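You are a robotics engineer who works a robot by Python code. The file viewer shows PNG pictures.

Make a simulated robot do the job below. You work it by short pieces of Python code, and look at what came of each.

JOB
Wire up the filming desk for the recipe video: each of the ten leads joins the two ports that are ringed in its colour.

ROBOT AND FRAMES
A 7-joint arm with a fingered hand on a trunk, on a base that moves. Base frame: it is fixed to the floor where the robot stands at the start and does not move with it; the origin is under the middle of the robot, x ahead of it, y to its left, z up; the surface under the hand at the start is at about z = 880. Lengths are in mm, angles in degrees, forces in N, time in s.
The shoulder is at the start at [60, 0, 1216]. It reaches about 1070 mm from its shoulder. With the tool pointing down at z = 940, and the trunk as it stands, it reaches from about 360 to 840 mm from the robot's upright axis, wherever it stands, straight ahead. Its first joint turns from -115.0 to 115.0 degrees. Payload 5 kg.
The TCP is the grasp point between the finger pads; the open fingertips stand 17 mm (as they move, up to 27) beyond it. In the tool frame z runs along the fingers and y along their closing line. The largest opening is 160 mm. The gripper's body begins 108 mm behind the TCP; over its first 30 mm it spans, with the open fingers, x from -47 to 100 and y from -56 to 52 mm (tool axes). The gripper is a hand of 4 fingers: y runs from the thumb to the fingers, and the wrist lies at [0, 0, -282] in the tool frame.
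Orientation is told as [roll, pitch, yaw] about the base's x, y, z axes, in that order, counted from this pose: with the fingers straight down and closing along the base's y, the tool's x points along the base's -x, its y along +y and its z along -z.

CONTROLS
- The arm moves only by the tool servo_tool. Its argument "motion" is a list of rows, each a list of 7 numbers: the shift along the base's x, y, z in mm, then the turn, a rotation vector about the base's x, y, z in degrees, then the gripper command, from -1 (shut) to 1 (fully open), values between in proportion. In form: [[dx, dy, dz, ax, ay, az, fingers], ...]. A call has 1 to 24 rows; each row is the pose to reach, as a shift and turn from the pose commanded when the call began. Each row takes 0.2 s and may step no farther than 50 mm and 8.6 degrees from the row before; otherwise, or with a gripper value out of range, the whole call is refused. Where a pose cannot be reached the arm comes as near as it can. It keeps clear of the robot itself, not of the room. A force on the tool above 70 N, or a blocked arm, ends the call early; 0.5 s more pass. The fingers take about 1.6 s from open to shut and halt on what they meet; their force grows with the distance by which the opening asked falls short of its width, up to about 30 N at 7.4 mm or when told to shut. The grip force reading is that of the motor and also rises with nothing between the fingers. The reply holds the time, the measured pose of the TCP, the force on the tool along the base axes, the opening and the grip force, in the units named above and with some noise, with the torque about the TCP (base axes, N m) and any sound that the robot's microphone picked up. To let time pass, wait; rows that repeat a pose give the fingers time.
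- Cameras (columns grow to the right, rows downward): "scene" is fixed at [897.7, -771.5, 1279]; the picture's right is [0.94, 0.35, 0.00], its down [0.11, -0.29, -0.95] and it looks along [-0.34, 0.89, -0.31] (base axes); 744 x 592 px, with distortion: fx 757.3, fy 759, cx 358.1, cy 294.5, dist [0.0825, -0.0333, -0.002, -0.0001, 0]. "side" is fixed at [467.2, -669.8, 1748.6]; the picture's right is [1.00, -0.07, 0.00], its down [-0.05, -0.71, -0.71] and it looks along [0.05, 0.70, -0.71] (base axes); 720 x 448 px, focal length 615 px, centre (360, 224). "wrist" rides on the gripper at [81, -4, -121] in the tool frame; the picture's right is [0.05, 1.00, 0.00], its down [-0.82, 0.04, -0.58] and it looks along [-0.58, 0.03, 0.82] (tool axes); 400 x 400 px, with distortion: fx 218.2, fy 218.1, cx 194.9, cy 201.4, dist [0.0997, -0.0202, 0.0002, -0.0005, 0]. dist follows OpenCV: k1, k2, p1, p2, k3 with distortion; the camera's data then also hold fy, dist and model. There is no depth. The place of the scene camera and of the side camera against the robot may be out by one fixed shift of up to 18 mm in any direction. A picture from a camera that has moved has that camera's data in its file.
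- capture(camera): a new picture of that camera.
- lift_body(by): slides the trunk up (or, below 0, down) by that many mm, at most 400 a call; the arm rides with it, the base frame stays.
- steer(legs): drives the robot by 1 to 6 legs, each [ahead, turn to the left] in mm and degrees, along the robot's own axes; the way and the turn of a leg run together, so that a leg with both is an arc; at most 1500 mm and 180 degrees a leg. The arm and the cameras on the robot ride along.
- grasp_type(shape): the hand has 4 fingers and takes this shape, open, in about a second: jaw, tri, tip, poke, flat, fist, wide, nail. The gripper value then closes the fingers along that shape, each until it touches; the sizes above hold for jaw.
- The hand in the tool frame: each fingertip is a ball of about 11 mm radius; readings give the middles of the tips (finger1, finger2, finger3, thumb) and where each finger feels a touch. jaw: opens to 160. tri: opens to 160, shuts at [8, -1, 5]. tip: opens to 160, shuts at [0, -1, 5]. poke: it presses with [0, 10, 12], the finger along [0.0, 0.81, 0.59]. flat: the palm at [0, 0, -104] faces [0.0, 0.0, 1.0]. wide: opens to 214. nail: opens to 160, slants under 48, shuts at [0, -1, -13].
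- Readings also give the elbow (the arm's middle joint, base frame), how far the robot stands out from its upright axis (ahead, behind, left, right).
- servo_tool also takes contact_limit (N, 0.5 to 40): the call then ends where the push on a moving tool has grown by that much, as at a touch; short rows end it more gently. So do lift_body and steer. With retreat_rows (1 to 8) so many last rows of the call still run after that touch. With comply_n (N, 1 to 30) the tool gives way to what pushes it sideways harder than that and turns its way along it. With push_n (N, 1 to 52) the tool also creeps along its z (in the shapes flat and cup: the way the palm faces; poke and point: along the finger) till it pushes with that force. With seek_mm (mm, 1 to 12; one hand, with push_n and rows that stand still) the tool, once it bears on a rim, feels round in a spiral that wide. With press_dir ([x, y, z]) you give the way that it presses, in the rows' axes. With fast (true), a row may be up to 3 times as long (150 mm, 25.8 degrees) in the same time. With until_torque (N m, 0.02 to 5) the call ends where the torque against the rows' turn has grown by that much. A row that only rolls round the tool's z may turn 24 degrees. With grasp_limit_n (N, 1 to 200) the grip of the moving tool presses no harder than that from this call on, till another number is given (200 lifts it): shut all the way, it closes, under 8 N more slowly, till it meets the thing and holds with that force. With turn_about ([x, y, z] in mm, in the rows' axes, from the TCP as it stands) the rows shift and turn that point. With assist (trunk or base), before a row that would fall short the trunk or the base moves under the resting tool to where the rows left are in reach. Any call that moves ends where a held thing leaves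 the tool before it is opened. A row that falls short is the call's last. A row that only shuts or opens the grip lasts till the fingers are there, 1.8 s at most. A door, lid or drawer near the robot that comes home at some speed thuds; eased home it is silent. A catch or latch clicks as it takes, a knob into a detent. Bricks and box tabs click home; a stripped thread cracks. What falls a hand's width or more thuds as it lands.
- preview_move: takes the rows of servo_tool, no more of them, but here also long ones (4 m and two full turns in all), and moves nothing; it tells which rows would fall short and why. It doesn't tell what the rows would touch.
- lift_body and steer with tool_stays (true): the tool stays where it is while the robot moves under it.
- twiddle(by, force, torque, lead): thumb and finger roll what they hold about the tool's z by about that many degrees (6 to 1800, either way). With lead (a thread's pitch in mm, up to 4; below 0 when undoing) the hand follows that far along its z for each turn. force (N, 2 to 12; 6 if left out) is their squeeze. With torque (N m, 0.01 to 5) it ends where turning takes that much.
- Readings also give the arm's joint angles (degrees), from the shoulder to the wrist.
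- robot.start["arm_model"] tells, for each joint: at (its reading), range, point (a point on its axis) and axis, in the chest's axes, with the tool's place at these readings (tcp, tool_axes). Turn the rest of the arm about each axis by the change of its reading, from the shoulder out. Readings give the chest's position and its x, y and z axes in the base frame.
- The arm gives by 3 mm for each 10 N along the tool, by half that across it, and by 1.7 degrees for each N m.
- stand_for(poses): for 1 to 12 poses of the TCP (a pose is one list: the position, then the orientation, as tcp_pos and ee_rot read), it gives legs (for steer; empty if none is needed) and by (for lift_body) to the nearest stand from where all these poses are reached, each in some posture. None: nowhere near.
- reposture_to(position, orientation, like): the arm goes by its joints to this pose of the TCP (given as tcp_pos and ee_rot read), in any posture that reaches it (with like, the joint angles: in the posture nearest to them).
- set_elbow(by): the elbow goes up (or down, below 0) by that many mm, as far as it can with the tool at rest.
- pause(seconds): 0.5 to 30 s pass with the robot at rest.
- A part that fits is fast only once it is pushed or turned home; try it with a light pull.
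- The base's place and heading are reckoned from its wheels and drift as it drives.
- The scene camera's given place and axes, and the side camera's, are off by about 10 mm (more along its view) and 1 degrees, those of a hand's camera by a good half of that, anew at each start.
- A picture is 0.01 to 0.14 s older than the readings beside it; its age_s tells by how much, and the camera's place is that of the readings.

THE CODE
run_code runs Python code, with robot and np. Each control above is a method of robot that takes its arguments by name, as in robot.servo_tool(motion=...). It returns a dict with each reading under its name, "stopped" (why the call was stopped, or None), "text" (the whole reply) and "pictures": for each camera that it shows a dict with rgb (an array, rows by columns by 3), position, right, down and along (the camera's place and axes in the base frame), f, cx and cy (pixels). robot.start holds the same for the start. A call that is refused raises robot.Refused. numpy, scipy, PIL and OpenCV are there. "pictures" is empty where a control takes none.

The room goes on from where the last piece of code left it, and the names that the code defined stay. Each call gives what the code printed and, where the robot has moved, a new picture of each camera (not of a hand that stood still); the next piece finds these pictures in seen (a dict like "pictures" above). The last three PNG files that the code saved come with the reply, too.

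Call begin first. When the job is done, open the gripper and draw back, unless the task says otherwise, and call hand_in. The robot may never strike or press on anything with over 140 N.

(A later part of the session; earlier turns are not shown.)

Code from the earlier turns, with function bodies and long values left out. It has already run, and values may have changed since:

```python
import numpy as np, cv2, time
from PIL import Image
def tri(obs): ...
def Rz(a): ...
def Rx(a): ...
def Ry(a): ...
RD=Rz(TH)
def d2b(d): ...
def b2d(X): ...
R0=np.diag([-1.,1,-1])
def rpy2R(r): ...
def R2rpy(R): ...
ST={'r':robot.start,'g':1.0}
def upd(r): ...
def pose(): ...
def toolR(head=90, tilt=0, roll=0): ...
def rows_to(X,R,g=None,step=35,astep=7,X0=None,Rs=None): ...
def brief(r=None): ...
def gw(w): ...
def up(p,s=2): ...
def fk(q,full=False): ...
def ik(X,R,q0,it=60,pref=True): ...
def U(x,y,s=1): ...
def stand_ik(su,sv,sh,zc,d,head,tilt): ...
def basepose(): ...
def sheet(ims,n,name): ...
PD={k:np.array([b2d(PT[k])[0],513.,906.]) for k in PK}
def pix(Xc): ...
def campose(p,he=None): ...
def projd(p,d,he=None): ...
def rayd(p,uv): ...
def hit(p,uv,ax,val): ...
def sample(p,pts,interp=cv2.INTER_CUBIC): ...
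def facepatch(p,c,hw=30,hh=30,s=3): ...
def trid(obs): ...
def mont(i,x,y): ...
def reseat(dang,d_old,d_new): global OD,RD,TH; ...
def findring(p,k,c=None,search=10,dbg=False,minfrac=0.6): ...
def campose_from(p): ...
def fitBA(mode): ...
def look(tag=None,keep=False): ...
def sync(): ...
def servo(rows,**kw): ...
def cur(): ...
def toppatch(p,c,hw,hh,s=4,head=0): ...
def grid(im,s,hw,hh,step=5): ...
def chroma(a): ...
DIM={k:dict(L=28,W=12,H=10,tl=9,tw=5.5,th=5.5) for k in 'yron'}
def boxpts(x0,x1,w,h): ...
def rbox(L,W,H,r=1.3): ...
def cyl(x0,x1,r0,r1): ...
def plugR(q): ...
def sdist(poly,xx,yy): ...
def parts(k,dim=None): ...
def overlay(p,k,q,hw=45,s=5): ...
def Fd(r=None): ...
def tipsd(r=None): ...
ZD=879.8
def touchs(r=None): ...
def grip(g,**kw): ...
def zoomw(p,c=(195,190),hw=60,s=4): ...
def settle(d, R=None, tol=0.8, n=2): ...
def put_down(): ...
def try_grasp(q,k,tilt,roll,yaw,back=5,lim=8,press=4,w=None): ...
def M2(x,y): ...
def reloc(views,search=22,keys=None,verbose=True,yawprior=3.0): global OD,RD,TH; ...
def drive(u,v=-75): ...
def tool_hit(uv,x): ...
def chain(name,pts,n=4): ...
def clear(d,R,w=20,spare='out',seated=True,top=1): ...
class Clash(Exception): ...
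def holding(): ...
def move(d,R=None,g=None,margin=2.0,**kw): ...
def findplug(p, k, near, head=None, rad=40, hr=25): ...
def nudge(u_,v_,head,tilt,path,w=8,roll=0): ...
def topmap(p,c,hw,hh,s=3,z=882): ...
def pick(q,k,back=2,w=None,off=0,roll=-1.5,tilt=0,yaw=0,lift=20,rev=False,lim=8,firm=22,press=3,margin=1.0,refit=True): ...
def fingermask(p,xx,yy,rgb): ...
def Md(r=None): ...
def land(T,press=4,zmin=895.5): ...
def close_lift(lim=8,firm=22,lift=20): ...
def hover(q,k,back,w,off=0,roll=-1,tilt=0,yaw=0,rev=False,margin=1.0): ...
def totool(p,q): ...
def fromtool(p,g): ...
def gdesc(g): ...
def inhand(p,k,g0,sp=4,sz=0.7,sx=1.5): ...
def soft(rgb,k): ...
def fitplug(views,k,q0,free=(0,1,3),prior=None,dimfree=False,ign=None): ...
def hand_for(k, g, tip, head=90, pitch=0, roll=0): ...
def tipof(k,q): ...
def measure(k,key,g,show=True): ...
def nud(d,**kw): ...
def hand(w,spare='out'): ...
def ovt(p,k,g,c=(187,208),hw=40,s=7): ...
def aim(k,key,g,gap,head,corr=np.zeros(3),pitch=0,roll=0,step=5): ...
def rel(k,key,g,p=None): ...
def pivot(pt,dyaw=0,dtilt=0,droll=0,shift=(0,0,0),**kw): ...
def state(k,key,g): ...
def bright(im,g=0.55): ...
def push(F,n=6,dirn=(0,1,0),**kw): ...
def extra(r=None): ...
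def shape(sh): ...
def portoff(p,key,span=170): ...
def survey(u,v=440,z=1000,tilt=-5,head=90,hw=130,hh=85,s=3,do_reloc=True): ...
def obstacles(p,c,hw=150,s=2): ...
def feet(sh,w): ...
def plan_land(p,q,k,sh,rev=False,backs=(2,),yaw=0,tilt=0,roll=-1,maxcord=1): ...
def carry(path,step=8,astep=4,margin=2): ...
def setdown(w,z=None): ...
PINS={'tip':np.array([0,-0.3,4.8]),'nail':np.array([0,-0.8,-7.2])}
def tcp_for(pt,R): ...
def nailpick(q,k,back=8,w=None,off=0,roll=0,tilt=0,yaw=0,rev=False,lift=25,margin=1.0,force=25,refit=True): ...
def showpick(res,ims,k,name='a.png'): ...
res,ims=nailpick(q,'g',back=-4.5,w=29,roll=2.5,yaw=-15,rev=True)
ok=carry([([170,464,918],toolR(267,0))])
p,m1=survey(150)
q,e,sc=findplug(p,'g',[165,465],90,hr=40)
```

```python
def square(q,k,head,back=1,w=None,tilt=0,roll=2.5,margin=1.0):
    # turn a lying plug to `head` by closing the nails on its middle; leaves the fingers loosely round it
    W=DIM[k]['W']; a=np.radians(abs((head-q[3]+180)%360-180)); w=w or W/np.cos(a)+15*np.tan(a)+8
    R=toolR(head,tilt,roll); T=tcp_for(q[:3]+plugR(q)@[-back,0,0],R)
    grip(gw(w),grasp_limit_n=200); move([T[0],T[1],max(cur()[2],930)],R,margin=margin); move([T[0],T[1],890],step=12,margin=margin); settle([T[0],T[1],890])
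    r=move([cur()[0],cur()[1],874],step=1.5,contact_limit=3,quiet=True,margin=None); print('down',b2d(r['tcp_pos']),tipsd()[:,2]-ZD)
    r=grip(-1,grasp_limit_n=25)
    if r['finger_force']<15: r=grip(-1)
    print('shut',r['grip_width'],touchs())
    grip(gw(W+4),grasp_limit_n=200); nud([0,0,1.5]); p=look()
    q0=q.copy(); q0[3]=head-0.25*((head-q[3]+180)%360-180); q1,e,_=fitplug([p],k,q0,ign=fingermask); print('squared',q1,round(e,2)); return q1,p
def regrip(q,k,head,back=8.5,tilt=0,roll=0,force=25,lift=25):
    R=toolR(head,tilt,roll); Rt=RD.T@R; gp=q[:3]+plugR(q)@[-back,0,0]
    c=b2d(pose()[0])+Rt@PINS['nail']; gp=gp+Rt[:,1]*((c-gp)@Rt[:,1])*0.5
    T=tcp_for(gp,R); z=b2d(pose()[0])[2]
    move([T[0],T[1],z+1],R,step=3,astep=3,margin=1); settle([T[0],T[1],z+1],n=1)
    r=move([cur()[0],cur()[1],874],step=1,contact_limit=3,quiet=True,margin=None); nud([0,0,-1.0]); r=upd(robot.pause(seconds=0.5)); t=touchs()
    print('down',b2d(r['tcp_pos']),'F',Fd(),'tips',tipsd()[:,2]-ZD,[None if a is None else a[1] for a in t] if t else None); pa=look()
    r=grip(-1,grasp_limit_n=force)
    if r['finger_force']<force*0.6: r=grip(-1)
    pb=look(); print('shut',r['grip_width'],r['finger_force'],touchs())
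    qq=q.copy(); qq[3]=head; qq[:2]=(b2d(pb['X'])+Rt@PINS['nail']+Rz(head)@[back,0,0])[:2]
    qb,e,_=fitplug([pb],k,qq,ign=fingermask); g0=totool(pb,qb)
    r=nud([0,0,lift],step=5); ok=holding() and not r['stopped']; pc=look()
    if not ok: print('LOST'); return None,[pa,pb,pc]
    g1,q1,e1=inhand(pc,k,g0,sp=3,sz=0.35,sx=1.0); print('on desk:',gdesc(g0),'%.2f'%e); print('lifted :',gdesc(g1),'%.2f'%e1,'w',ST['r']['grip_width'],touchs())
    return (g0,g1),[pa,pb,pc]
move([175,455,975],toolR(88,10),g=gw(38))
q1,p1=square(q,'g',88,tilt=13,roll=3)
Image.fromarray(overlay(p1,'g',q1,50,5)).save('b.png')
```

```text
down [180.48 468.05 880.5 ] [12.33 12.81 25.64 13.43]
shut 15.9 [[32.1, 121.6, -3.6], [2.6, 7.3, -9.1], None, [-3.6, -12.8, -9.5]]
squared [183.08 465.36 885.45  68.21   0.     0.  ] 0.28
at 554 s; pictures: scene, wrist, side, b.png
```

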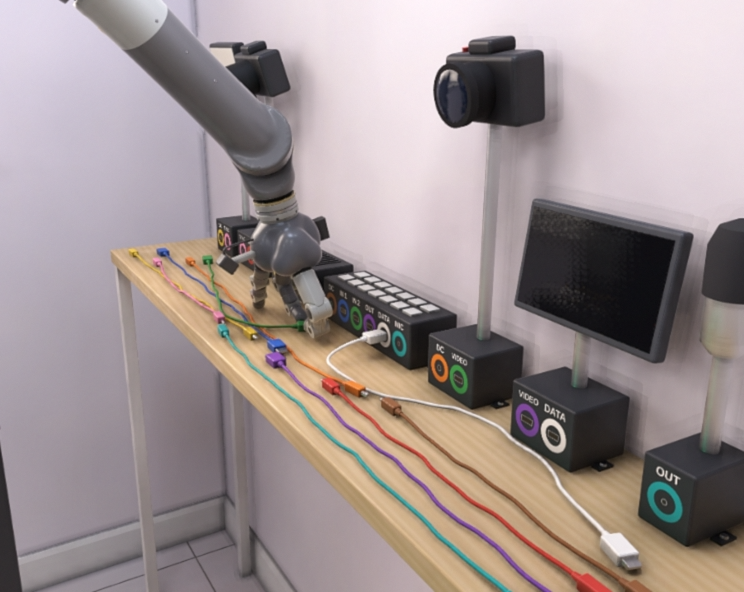

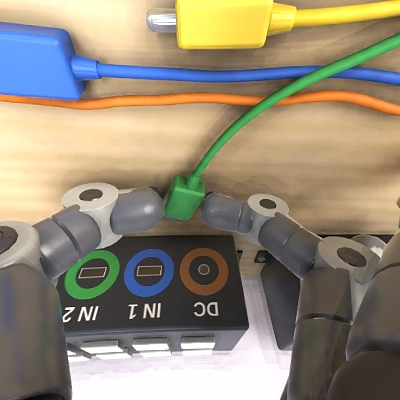

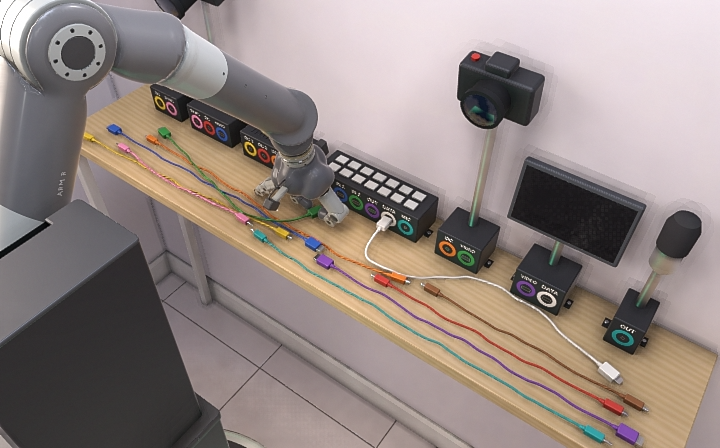

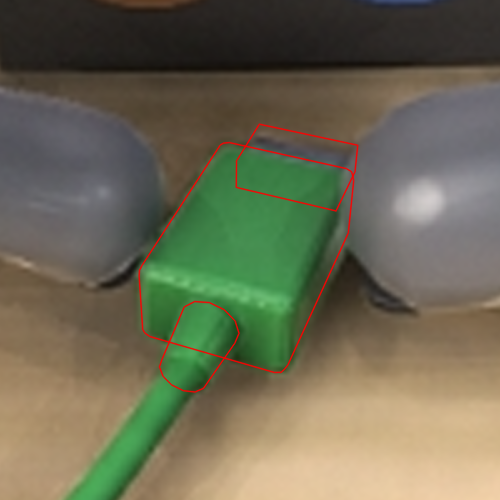

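```python
nud([0,0,-2]); r=grip(-1,grasp_limit_n=20); print(r['grip_width'],touchs())
nud([0,0,6],step=3); ok=carry([([165,462,890],toolR(110,5,3)),([150,458,890],toolR(128,0,3))],step=6,astep=5); brief(); pa=look()
setdown(32); move([150,440,960],toolR(95,5)); p=look(); q,e,sc=findplug(p,'g',[150,460],90,hr=40); print(q,e,sc)
sheet([up(pa,1),up(p,1),overlay(p,'g',q,50,4)],3,'a.png')
```

```text
17.1 [[32.7, 121.6, -3.7], [2.5, 7.6, -10.8], None, [-3.0, -11.9, -10.1]]
Traceback (most recent call last):
  File "code79", line 3, in <module>
    nud([0,0,6],step=3); ok=carry([([165,462,890],toolR(110,5,3)),([150,458,890],toolR(128,0,3))],step=6,astep=5); brief(); pa=look()
                            ~~~~~^^^^^^^^^^^^^^^^^^^^^^^^^^^^^^^^^^^^^^^^^^^^^^^^^^^^^^^^^^^^^^^^^^^^^^^^^^^^^^^^
  File "code72", line 5, in carry
    r=move(d,R,step=step,astep=astep,margin=margin)
  File "code33", line 43, in move
    if c[0]<min(margin,st-0.3): raise Clash((round(t,2),c))
                                ^^^^^^^^^^^^^^^^^^^^^^^^^^^
Clash: (np.float64(1.0), (1.7, 'thumb', 'switch'))
at 558 s; pictures: scene, wrist, side
```

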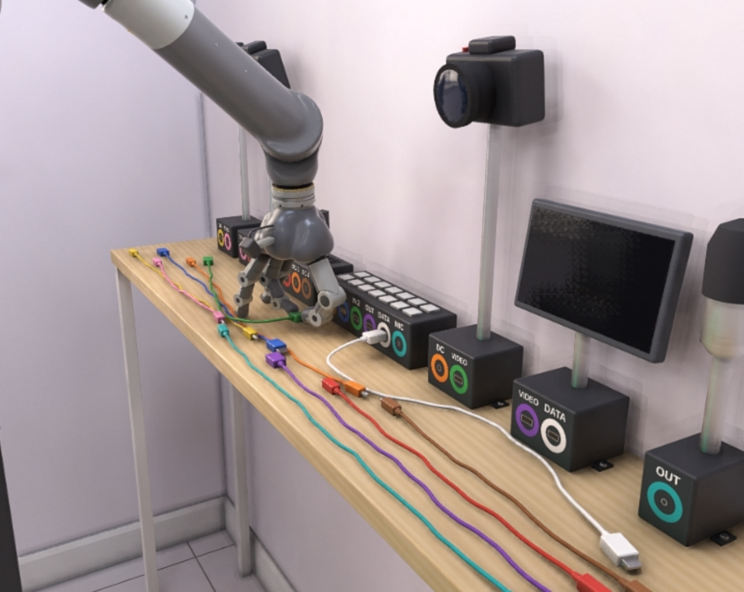

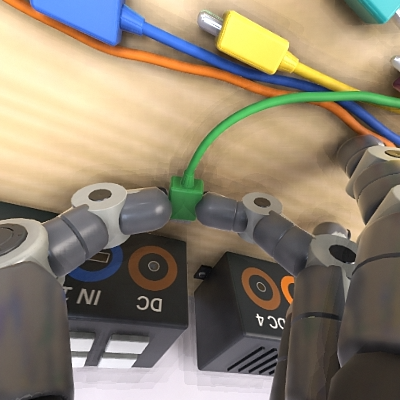

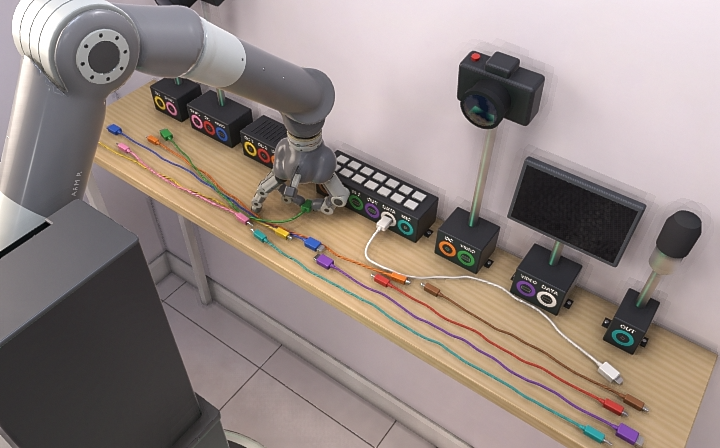

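```python
nud([0,0,10]); move([165,460,898],toolR(118,5,3)); setdown(32); move([160,440,960],toolR(95,5)); p=look(); q,e,sc=findplug(p,'g',[165,462],90,hr=40); print(q,e,sc)
L,im=plan_land(p,q,'g','nail',backs=(8.5,),tilt=13,roll=3)
sheet([im[100:500,100:500],overlay(p,'g',q,50,4)],2,'a.png')
```

```text
SHORT 6.4 1.3
[184.53 481.68 885.45  72.58   0.     0.  ] 0.2229644315174594 0.88486934
no landing
at 565 s; pictures: scene, wrist, side, a.png
```

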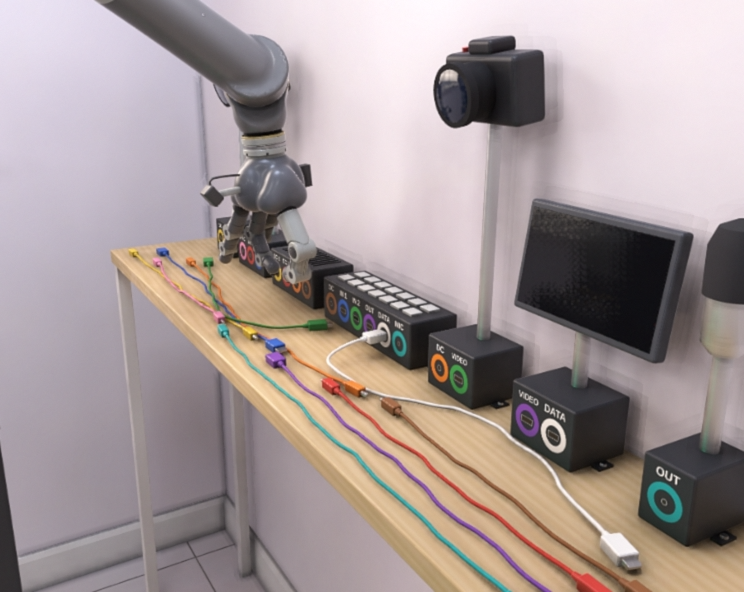

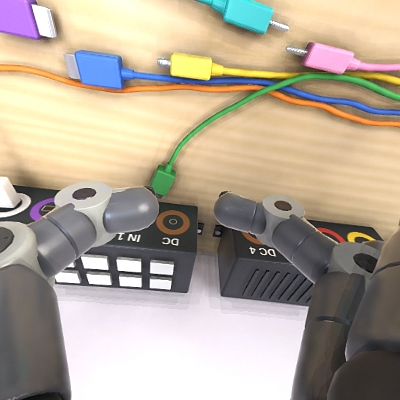

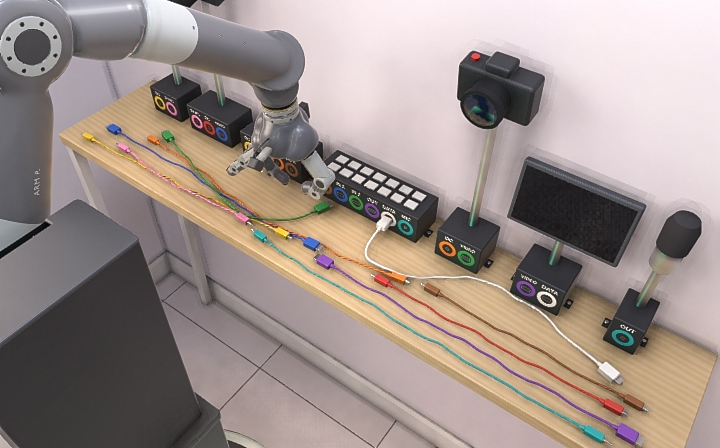

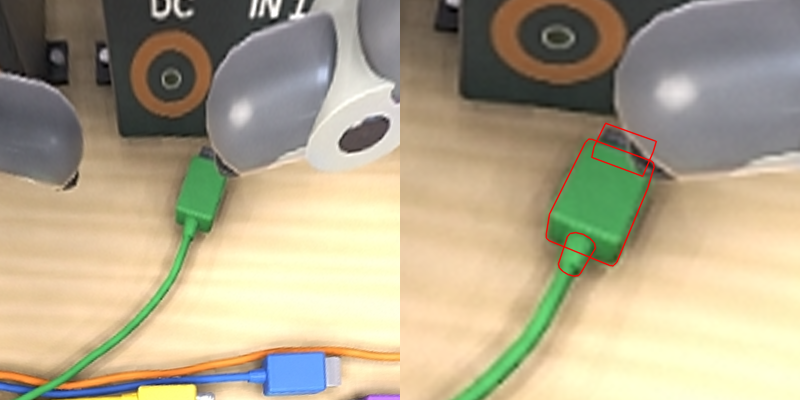

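```python
R=toolR(95,13,3); T=tcp_for(q[:3]+plugR(q)@[-6.5,0,0],R); print(clear([T[0],T[1],880],R,33,top=2))
res,ims=nailpick(q,'g',back=6.5,w=33,roll=3,tilt=13,yaw=95-q[3],refit=False,lift=8)
if res:
    nud([0,-25,18],step=6); p=look(); g=(np.array([-6,-0.8,-7.5]),R0@Ry(13).T@np.eye(3)); 
    g0=totool(ims[1],np.r_[(b2d(ims[1]['X'])+RD.T@ims[1]['R']@PINS['nail']+Rz(95)@[6,0,0])[:2],885.45,95,0,0])
    g1,q1,e=inhand(p,'g',g0,sp=4,sz=0.5,sx=4); print(gdesc(g0)); print(gdesc(g1),e,q1,touchs())
    sheet([ovt(ims[1],'g',res[0],s=6),ovt(p,'g',g1,s=6)],2,'a.png')
```

```text
[(10.6, 'f3', 'power'), (21.9, 'thumb', 'switch')]
down [180.55 475.55 880.4 ] F [-0.57 -0.1   2.8 ] tips [10.92 11.9  25.39 14.13] [None, None, None, -18.5]
shut 14.6 24.4 [[31.7, 119.3, -2.3], [3.0, 8.0, -8.9], None, [-3.3, -11.4, -9.4]]
on desk: centre(tool) [-10.8   -3.6   -3.63] yaw -7.2 pitchup -12.9 roll -3.8 0.15
lifted : centre(tool) [-10.16  -3.12  -3.86] yaw -7.2 pitchup -10.8 roll -1.1 0.10 w 13.4 [[32.5, 110.0, 3.5], [1.7, 7.2, -9.7], None, [-2.8, -12.2, -11.0]]
centre(tool) [-5.59 -0.83 -4.74] yaw 0.2 pitchup -13.2 roll -2.1
centre(tool) [-8.57 -3.46 -4.34] yaw -8.6 pitchup -14.7 roll -1.2 0.12953266144585962 [183.68 458.37 912.59  86.55  -1.77   2.42] [None, [0.9, 7.7, -10.6], None, [-0.9, -11.6, -10.9]]
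at 578 s; pictures: scene, wrist, side, a.png
```

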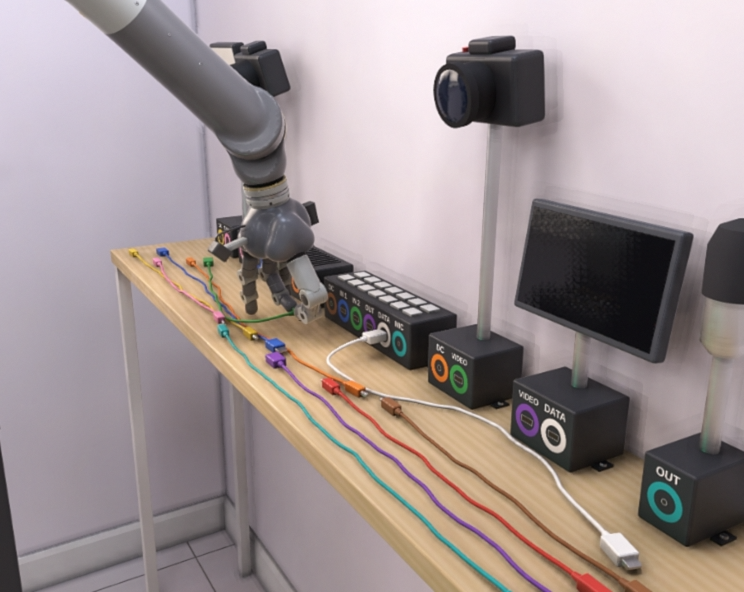

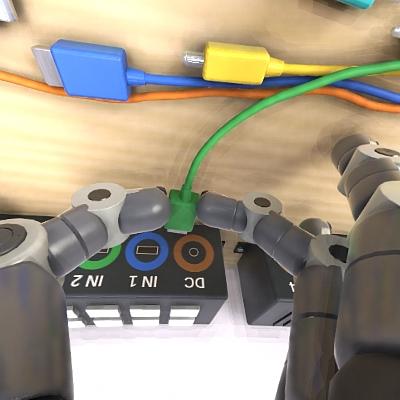

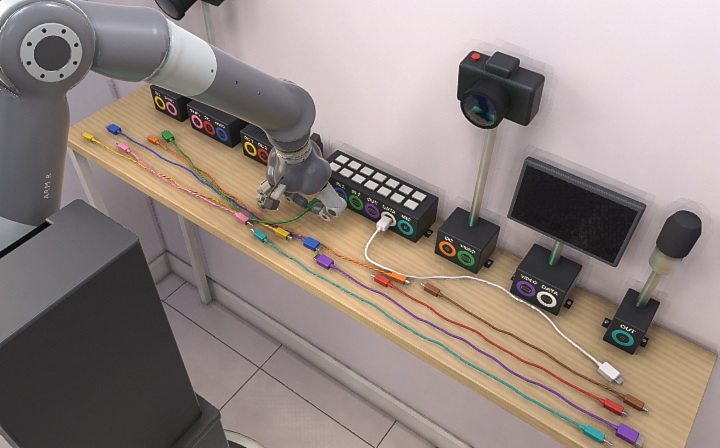

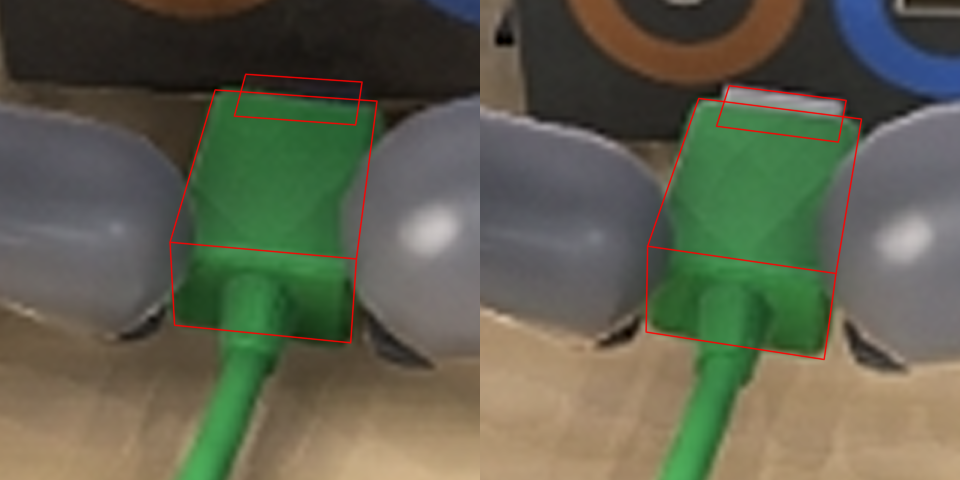

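```python
G=g1
ok=carry([([200,440,985],toolR(75,13,0)),([250,440,995],toolR(60,13,0))],step=12,astep=5); brief()
r=upd(robot.steer(legs=[[-270,0]])); sync(); brief(); print(r['stopped'],np.array(basepose()))
p=look(); g1,q1,e=inhand(p,'g',G,sp=4,sz=0.5,sx=2); print(gdesc(g1),e)
```

```text
t 580.8 uvz [249.82 439.22 995.1 ] roll,tilt,head [ 0.1  12.8  59.97] F [0.29 0.12 0.3 ] w 12.2 ff 11.1 J [ 89.  11. -14. 110. -16.  54. -86.] stop None
t 583.0 uvz [522.44 442.84 996.2 ] roll,tilt,head [ 0.1  12.9  60.37] F [-1.05  0.14  0.4 ] w 12.2 ff 11.4 J [ 88.  11. -14. 110. -16.  54. -86.] stop None
None [459.58 -73.32 180.47]
centre(tool) [-7.95 -3.37 -4.6 ] yaw -8.5 pitchup -13.0 roll -0.8 0.10782444815927
at 583 s; pictures: scene, wrist, side
```

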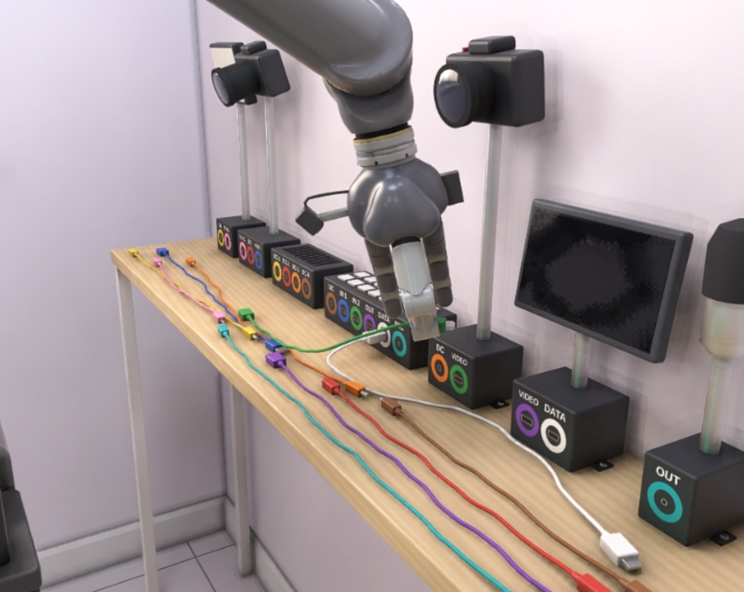

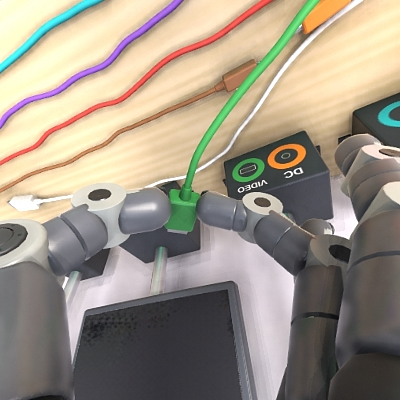

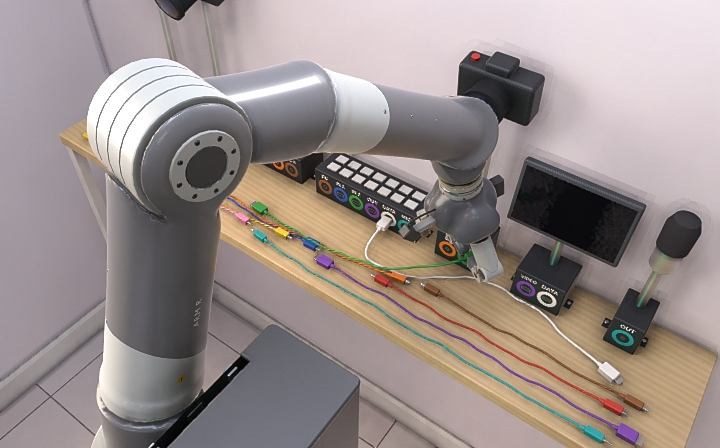

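```python
import inspect
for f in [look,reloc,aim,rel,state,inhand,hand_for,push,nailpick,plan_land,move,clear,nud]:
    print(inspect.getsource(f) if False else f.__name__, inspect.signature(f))
p=look()
print(reloc(p))
print(cur(), basepose(), holding())
print(g1)
```

```text
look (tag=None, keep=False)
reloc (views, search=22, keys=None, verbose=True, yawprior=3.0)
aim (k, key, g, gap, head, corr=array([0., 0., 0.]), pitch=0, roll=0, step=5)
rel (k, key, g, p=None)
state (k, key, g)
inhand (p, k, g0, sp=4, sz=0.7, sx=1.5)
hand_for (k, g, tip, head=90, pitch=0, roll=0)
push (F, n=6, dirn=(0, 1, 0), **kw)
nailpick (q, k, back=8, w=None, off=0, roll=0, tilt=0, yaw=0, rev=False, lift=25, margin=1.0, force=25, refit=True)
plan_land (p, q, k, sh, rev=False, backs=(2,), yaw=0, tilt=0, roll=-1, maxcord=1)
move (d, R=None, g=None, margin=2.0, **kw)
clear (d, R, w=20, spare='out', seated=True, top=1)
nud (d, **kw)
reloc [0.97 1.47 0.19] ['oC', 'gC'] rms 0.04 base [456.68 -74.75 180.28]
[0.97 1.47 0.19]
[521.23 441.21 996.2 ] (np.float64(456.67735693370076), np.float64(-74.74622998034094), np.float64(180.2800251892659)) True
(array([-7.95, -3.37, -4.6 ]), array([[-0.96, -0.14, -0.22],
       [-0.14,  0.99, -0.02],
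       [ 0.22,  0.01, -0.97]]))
at 583 s; pictures: none, as the robot has not moved
```

```python
from PIL import Image
p=look()
print(type(p), p.keys() if isinstance(p,dict) else len(p))
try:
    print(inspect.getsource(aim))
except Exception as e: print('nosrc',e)
r=inhand(p,'g',g1)
print(type(r), len(r))
print(r)
Image.fromarray(p['rgb']).resize((1000,1000),Image.LANCZOS).save('a.png')
```

```text
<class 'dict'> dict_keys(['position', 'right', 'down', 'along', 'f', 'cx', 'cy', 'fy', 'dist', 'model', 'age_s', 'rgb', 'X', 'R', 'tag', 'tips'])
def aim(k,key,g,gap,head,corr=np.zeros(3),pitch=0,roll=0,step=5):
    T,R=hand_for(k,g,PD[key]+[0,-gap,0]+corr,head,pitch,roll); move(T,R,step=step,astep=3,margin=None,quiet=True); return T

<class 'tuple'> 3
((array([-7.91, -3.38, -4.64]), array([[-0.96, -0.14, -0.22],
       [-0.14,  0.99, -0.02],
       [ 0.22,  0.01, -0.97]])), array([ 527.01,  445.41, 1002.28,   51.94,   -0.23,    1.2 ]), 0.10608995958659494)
at 583 s; pictures: a.png
```

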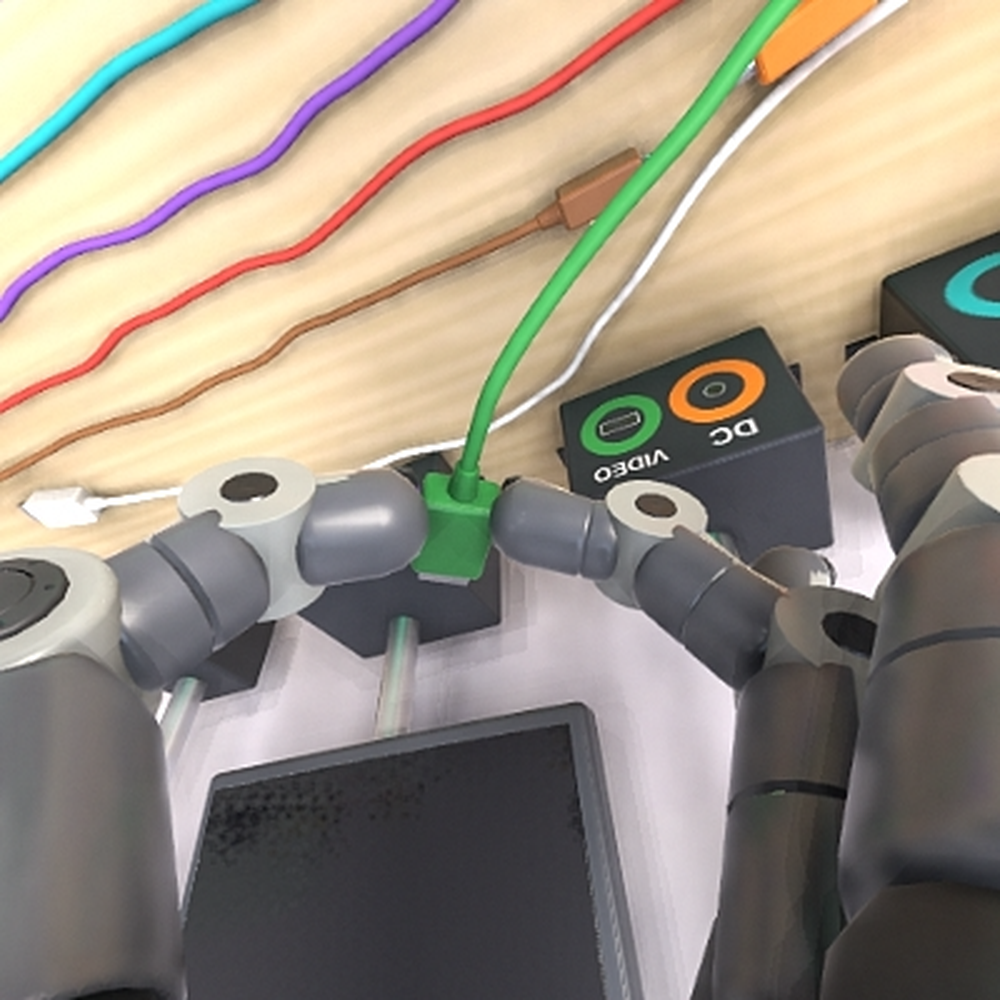

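```python
G=g1
for head in (90,93,96):
  for gap in (22,4,0,-4):
    T,R=hand_for('g',G,PD['gC']+[0,-gap,0],head)
    print(head,gap,T.round(1),clear(T,R,12,'in',top=3))
T,R=hand_for('g',G,PD['gC']+[0,-32,55],93)
ok=carry([(T,R)]); print(ok,holding(),ST['r']['grip_width'],ST['r']['finger_force'])
T,R=hand_for('g',G,PD['gC']+[0,-24,6],93)
ok=carry([(T,R)],step=6); print(ok,holding(),ST['r']['grip_width'],ST['r']['finger_force'],Fd())
p=look(); G2,q,e=inhand(p,'g',G); print(gdesc(G2),e)
p,d=state('g','gC',G2)
sheet([cv2.resize(zoomw(p,(187,208),80,3),(560,560)),ovt(p,'g',G2)],2,'a.png')
```

```text
90 22 [486.8 461.1 903.5] [(27.1, 'f3', 'switch'), (38.5, 'thumb', 'cam2'), (39.8, 'f3', 'keys')]
90 4 [486.8 479.1 903.5] [(9.2, 'f3', 'switch'), (20.9, 'thumb', 'cam2'), (22.8, 'f3', 'keys')]
90 0 [486.8 483.1 903.5] [(5.2, 'f3', 'switch'), (17.0, 'thumb', 'cam2'), (19.1, 'f3', 'keys')]
90 -4 [486.8 487.1 903.5] [(1.2, 'f3', 'switch'), (13.0, 'thumb', 'cam2'), (15.6, 'f3', 'keys')]
93 22 [488.4 461.  903.5] [(32.5, 'f3', 'switch'), (37.0, 'thumb', 'cam2'), (43.4, 'wrist', 'lens2')]
93 4 [488.4 479.  903.5] [(14.6, 'f3', 'switch'), (19.6, 'thumb', 'cam2'), (25.7, 'wrist', 'lens2')]
93 0 [488.4 483.  903.5] [(10.7, 'f3', 'switch'), (15.8, 'thumb', 'cam2'), (21.8, 'wrist', 'lens2')]
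93 -4 [488.4 487.  903.5] [(6.7, 'f3', 'switch'), (11.8, 'thumb', 'cam2'), (17.9, 'wrist', 'lens2')]
96 22 [490.  461.  903.5] [(35.6, 'thumb', 'cam2'), (38.0, 'f3', 'switch'), (42.9, 'wrist', 'lens2')]
96 4 [490.  479.  903.5] [(18.4, 'thumb', 'cam2'), (20.1, 'f3', 'switch'), (25.2, 'wrist', 'lens2')]
96 0 [490.  483.  903.5] [(14.6, 'thumb', 'cam2'), (16.1, 'f3', 'switch'), (21.3, 'wrist', 'lens2')]
96 -4 [490.  487.  903.5] [(10.6, 'thumb', 'cam2'), (12.2, 'f3', 'switch'), (17.4, 'wrist', 'lens2')]
True True 12.4 11.0
True True 12.2 20.7 [1.08 0.28 5.5 ]
centre(tool) [-8.78 -3.42 -4.07] yaw -8.1 pitchup -14.7 roll 0.0 0.11350252687254128
  tip-port [ -1.55 -23.17   6.6 ] F [1.08 0.28 5.5 ] M [-0.24  0.48  0.03] w 12.2  f1 sound: []
at 588 s; pictures: scene, wrist, side, a.png
```

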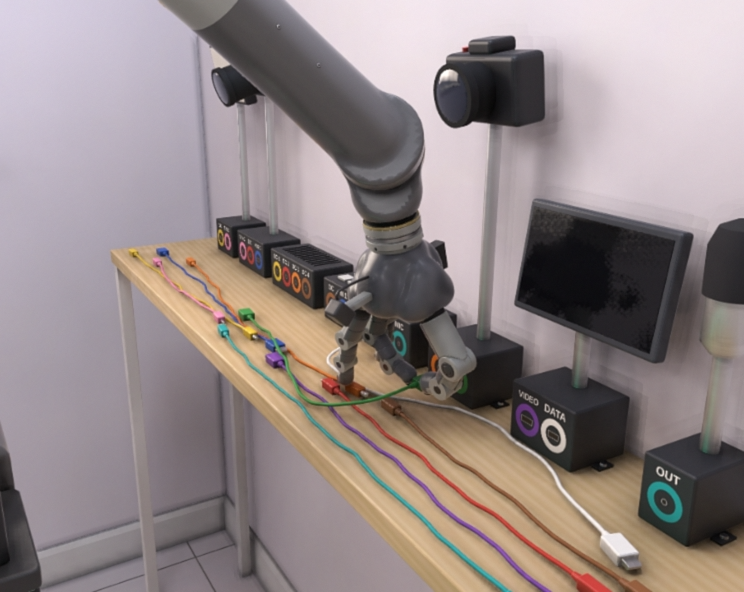

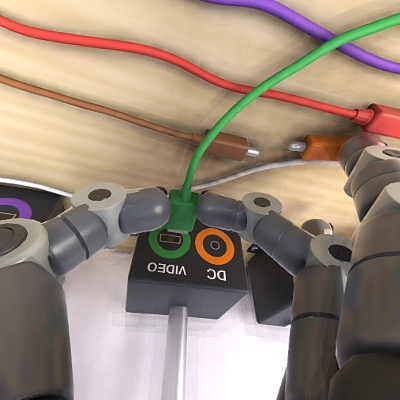

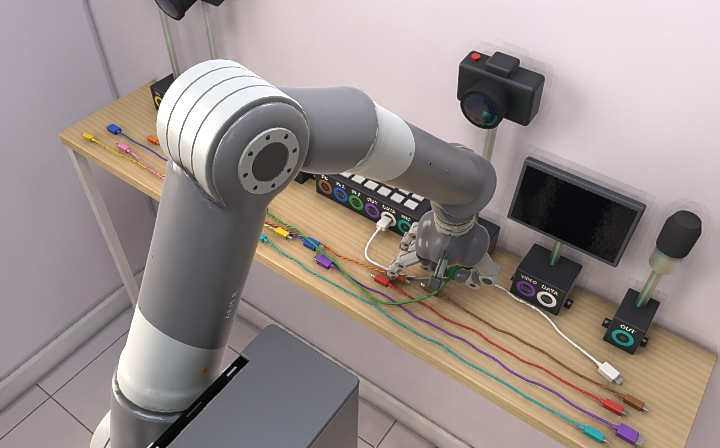

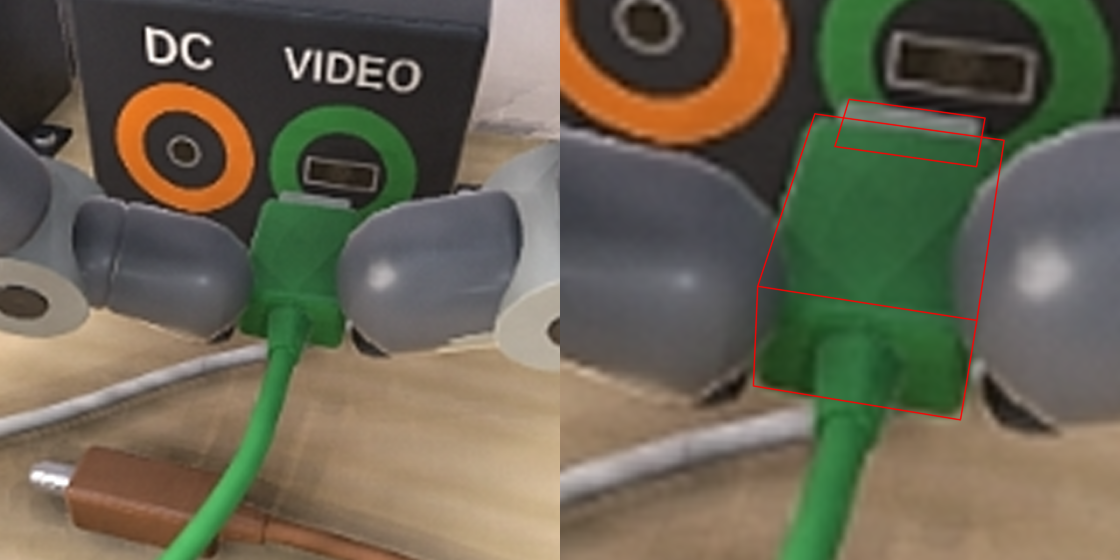

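```python
nud([0,0,6],step=3); print(Fd(),touchs())
G=G2
T,R=hand_for('g',G,PD['gC']+[0,-12,7],94,-2,4); print(T,clear(T,R,12,'in',top=3))
r=move(T,R,step=4,astep=2); print(Fd(),touchs(),tipsd())
p=look(); G2,q,e=inhand(p,'g',G); print(gdesc(G2),e)
p,d=state('g','gC',G2)
sheet([cv2.resize(zoomw(p,(187,208),80,3),(560,560)),ovt(p,'g',G2)],2,'a.png')
```

```text
[ 0.2   0.84 -0.5 ] [None, [1.3, 6.9, -9.2], None, [-1.0, -11.5, -10.7]]
[488.69 470.05 911.78] [(24.5, 'f3', 'switch'), (28.1, 'thumb', 'cam2'), (31.2, 'wrist', 'lens2')]
[-0.4  -0.61 -0.3 ] [None, [0.9, 8.2, -10.7], None, [-0.4, -11.9, -10.5]] [[400.98 423.71 904.47]
 [473.47 465.87 923.69]
 [389.33 481.99 917.79]
 [509.33 472.67 925.88]]
centre(tool) [-8.79 -2.99 -3.74] yaw -6.6 pitchup -13.9 roll 2.9 0.25731641456579657
  tip-port [ -2.21 -12.52   8.06] F [-0.4  -0.61 -0.3 ] M [-0.   -0.01 -0.02] w 11.9   sound: []
at 590 s; pictures: scene, wrist, side, a.png
```

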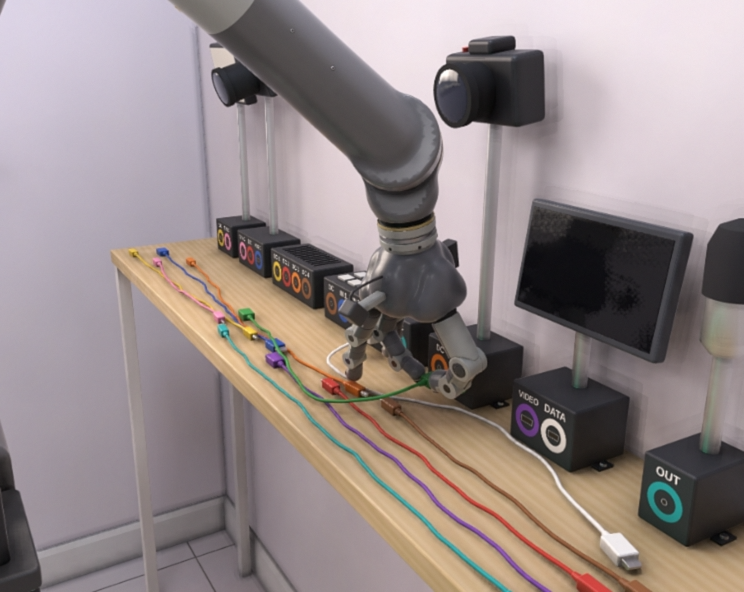

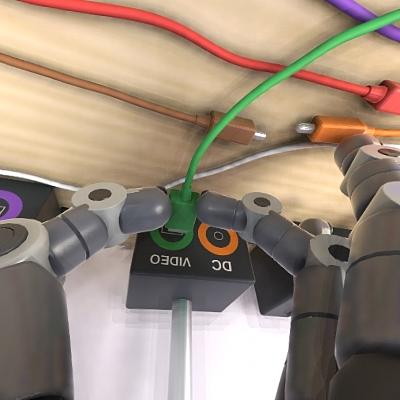

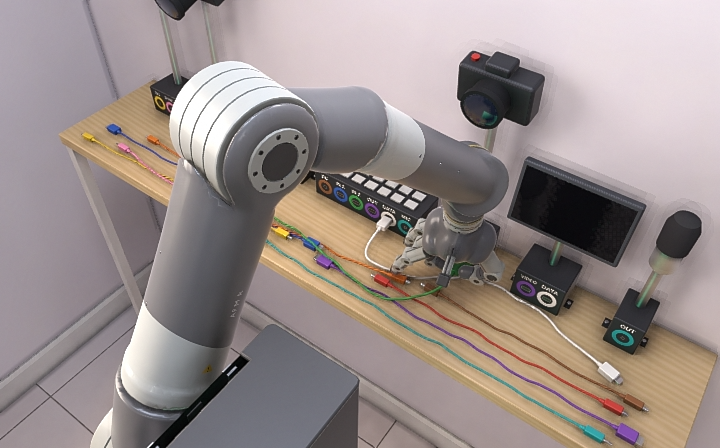

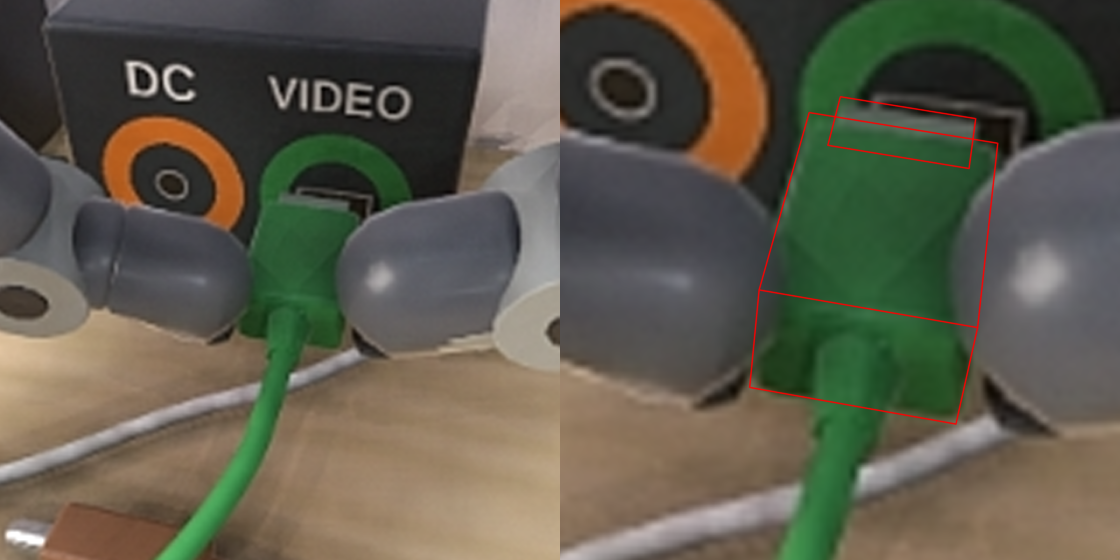

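```python
def align(k,key,g,gap,n=2,tol=0.45,dz=0,du=0):
    for i in range(n):
        p,d,off=rel(k,key,g); e=np.array([du,-gap,dz])-d
        print('  tip-port',d,'off',off,'F',Fd())
        if np.linalg.norm(e[[0,2]])<tol and abs(e[1])<1: return p,d
        nud(e,step=3)
    p,d,off=rel(k,key,g); print('  tip-port',d,'off',off,'F',Fd(),touchs()); return p,d
p,d=align('g','gC',G,4)
print(tipsd())
sheet([cv2.resize(zoomw(p,(187,208),80,3),(560,560)),ovt(p,'g',G)],2,'a.png')
```

```text
tip-port [ -1.2  -12.48   8.02] off [0.21 1.58 0.  ] F [-0.4  -0.61 -0.3 ]
  tip-port [-0.46 -3.42  1.44] off [-0.18  0.66  0.  ] F [0.72 0.23 4.6 ]
  tip-port [ 0.53 -4.08 -0.18] off None F [1.66 0.38 6.  ] [[35.5, 97.2, 10.3], [1.9, 8.3, -7.9], None, [-2.1, -10.5, -8.4]]
[[400.22 429.87 898.82]
 [474.68 471.17 916.98]
 [390.35 487.48 912.02]
 [510.62 477.82 916.7 ]]
at 592 s; pictures: scene, wrist, side, a.png
```

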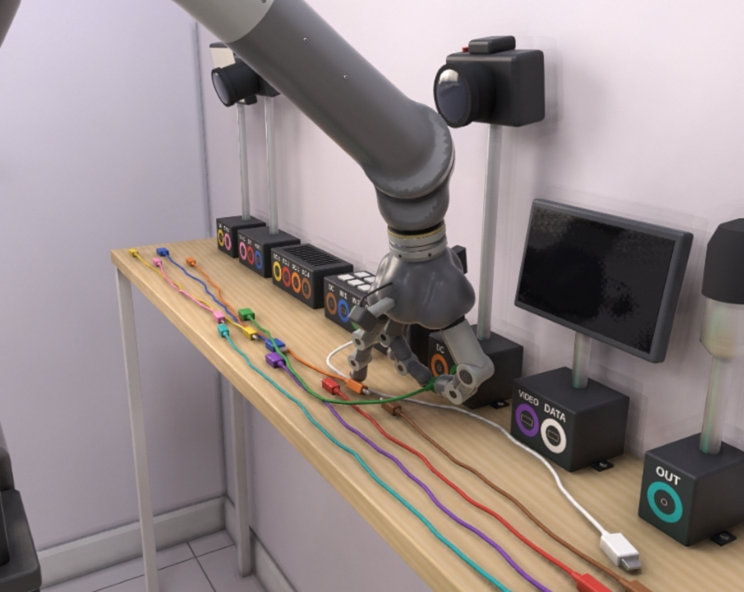

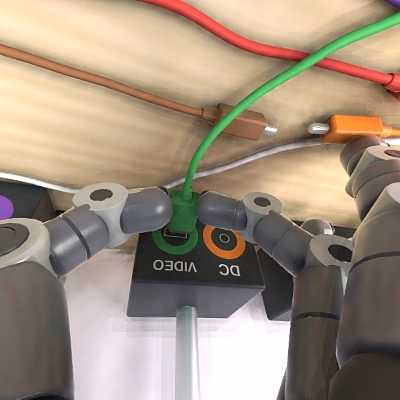

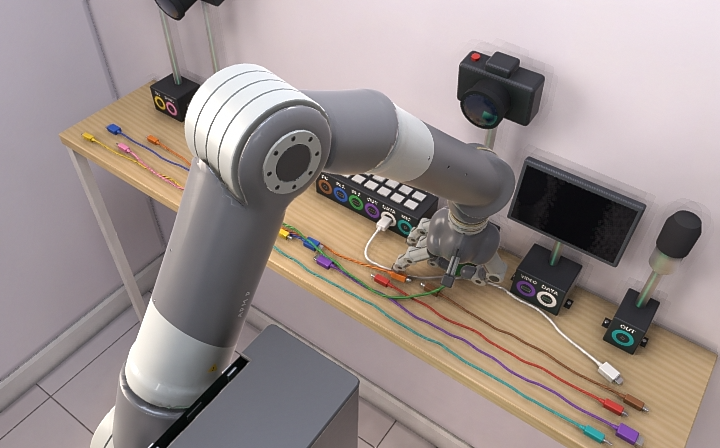

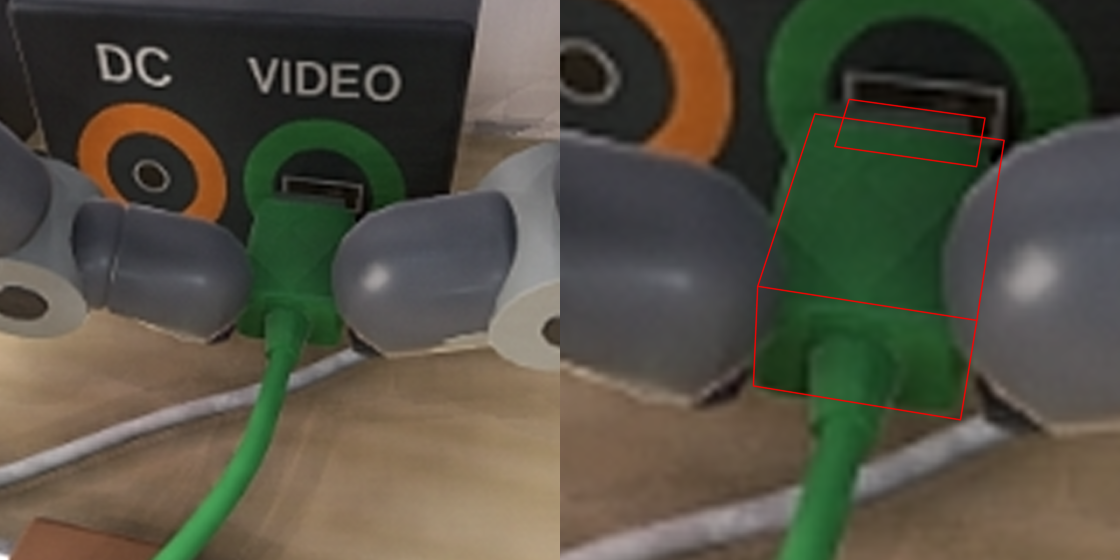

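```python
tip=tipof('g',fromtool(p,G))
pivot(tip,dyaw=-2.0,droll=2.5,shift=(0,0,0.8)); print(Fd(),touchs(),tipsd(),ST['r']['grip_width'],ST['r']['finger_force'])
p,d=state('g','gC',G)
sheet([bright(zoomw(p,(187,208),40,7)),ovt(p,'g',G)],2,'a.png')
```

```text
[0.53 0.46 1.8 ] [[37.5, 94.9, 10.3], [1.7, 7.8, -7.8], None, [-1.9, -10.7, -9.1]] [[399.84 433.93 900.98]
 [473.98 472.89 916.57]
 [390.17 492.23 914.4 ]
 [510.11 478.24 915.1 ]] 11.5 24.8
  tip-port [ 1.16 -3.72 -1.63] F [0.53 0.46 1.8 ] M [-0.05  0.12 -0.01] w 11.5  f1 sound: []
at 592 s; pictures: scene, wrist, side, a.png
```

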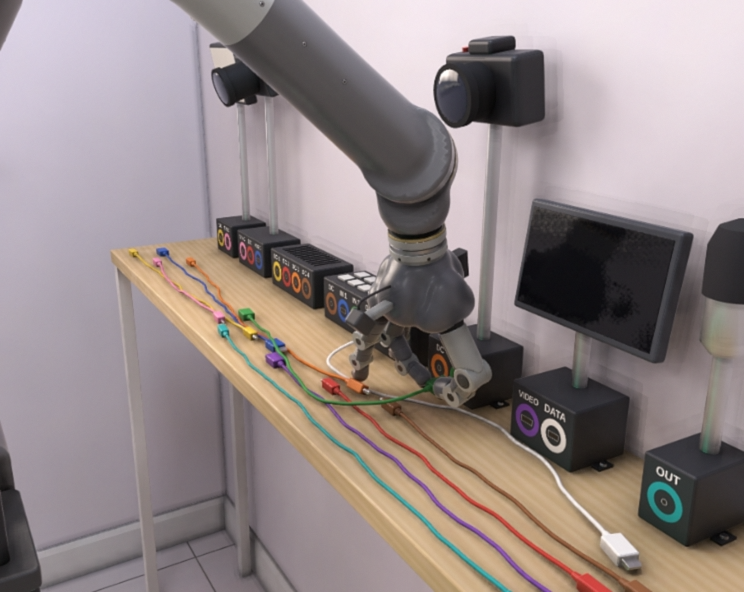

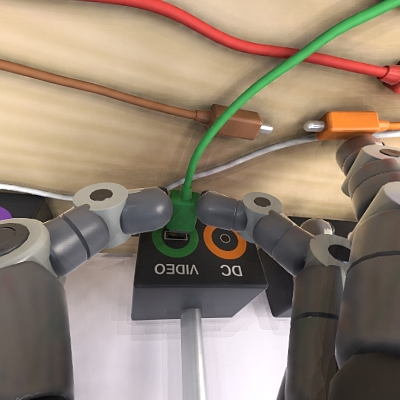

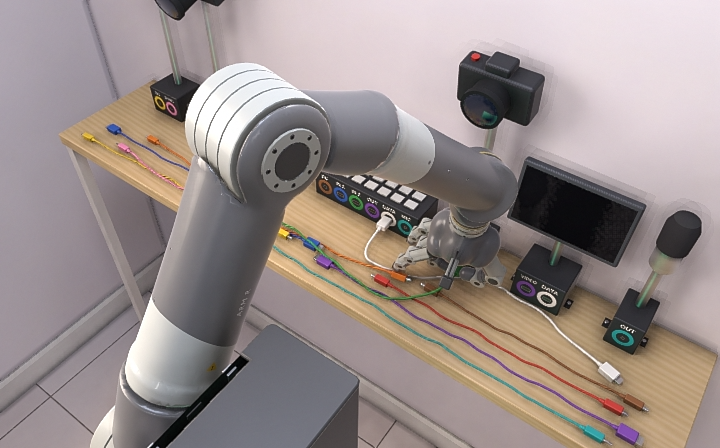

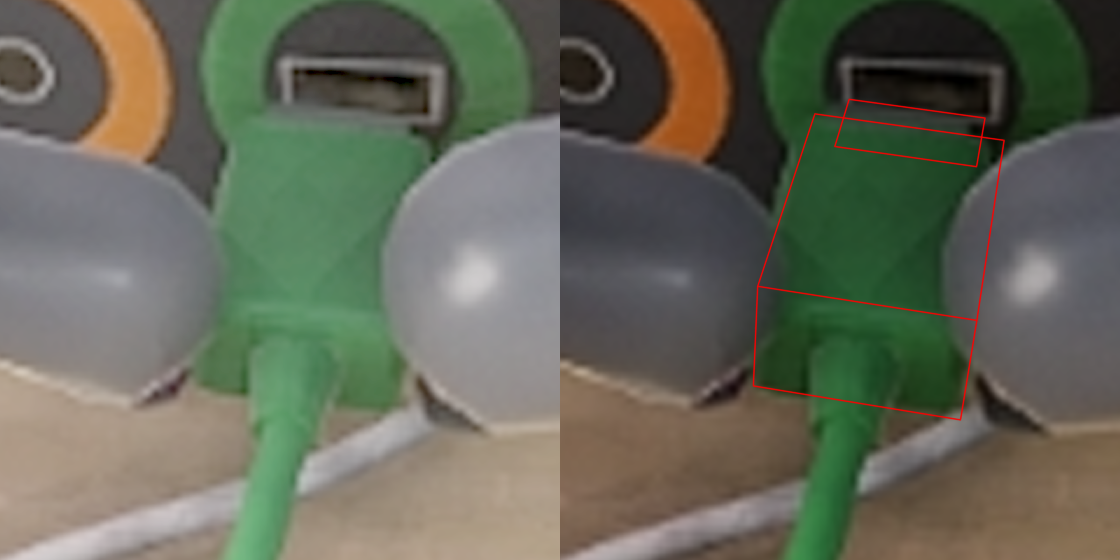

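```python
ang=np.radians(2.5)
G=(G[0]+np.array([0,1.0,0]), G[1]@Rz(2.5))
p,d=state('g','gC',G)
nud([-d[0],0,-d[2]],step=2)
p,d=state('g','gC',G)
im0=bright(ovt(p,'g',G))
r=nud([0,8,0],step=1.0,contact_limit=3); print(r['stopped'])
p,d=state('g','gC',G)
sheet([im0,bright(ovt(p,'g',G))],2,'a.png')
```

```text
tip-port [-1.92 -4.83 -1.43] F [0.53 0.46 1.8 ] M [-0.05  0.12 -0.01] w 11.5  f1 sound: []
  tip-port [ 1.02 -4.06 -0.54] F [-0.44  0.81 -0.2 ] M [-0.03 -0.01 -0.01] w 11.6   sound: []
stopped in row 7: the force on the tool changed by as much as was asked; the commanded pose now lies on the row's line, as far along as the tool got
  tip-port [ 1.16 -0.04 -0.14] F [-1.3  -0.34  0.4 ] M [0.01 0.01 0.03] w 11.6   sound: []
at 595 s; pictures: scene, wrist, side, a.png
```

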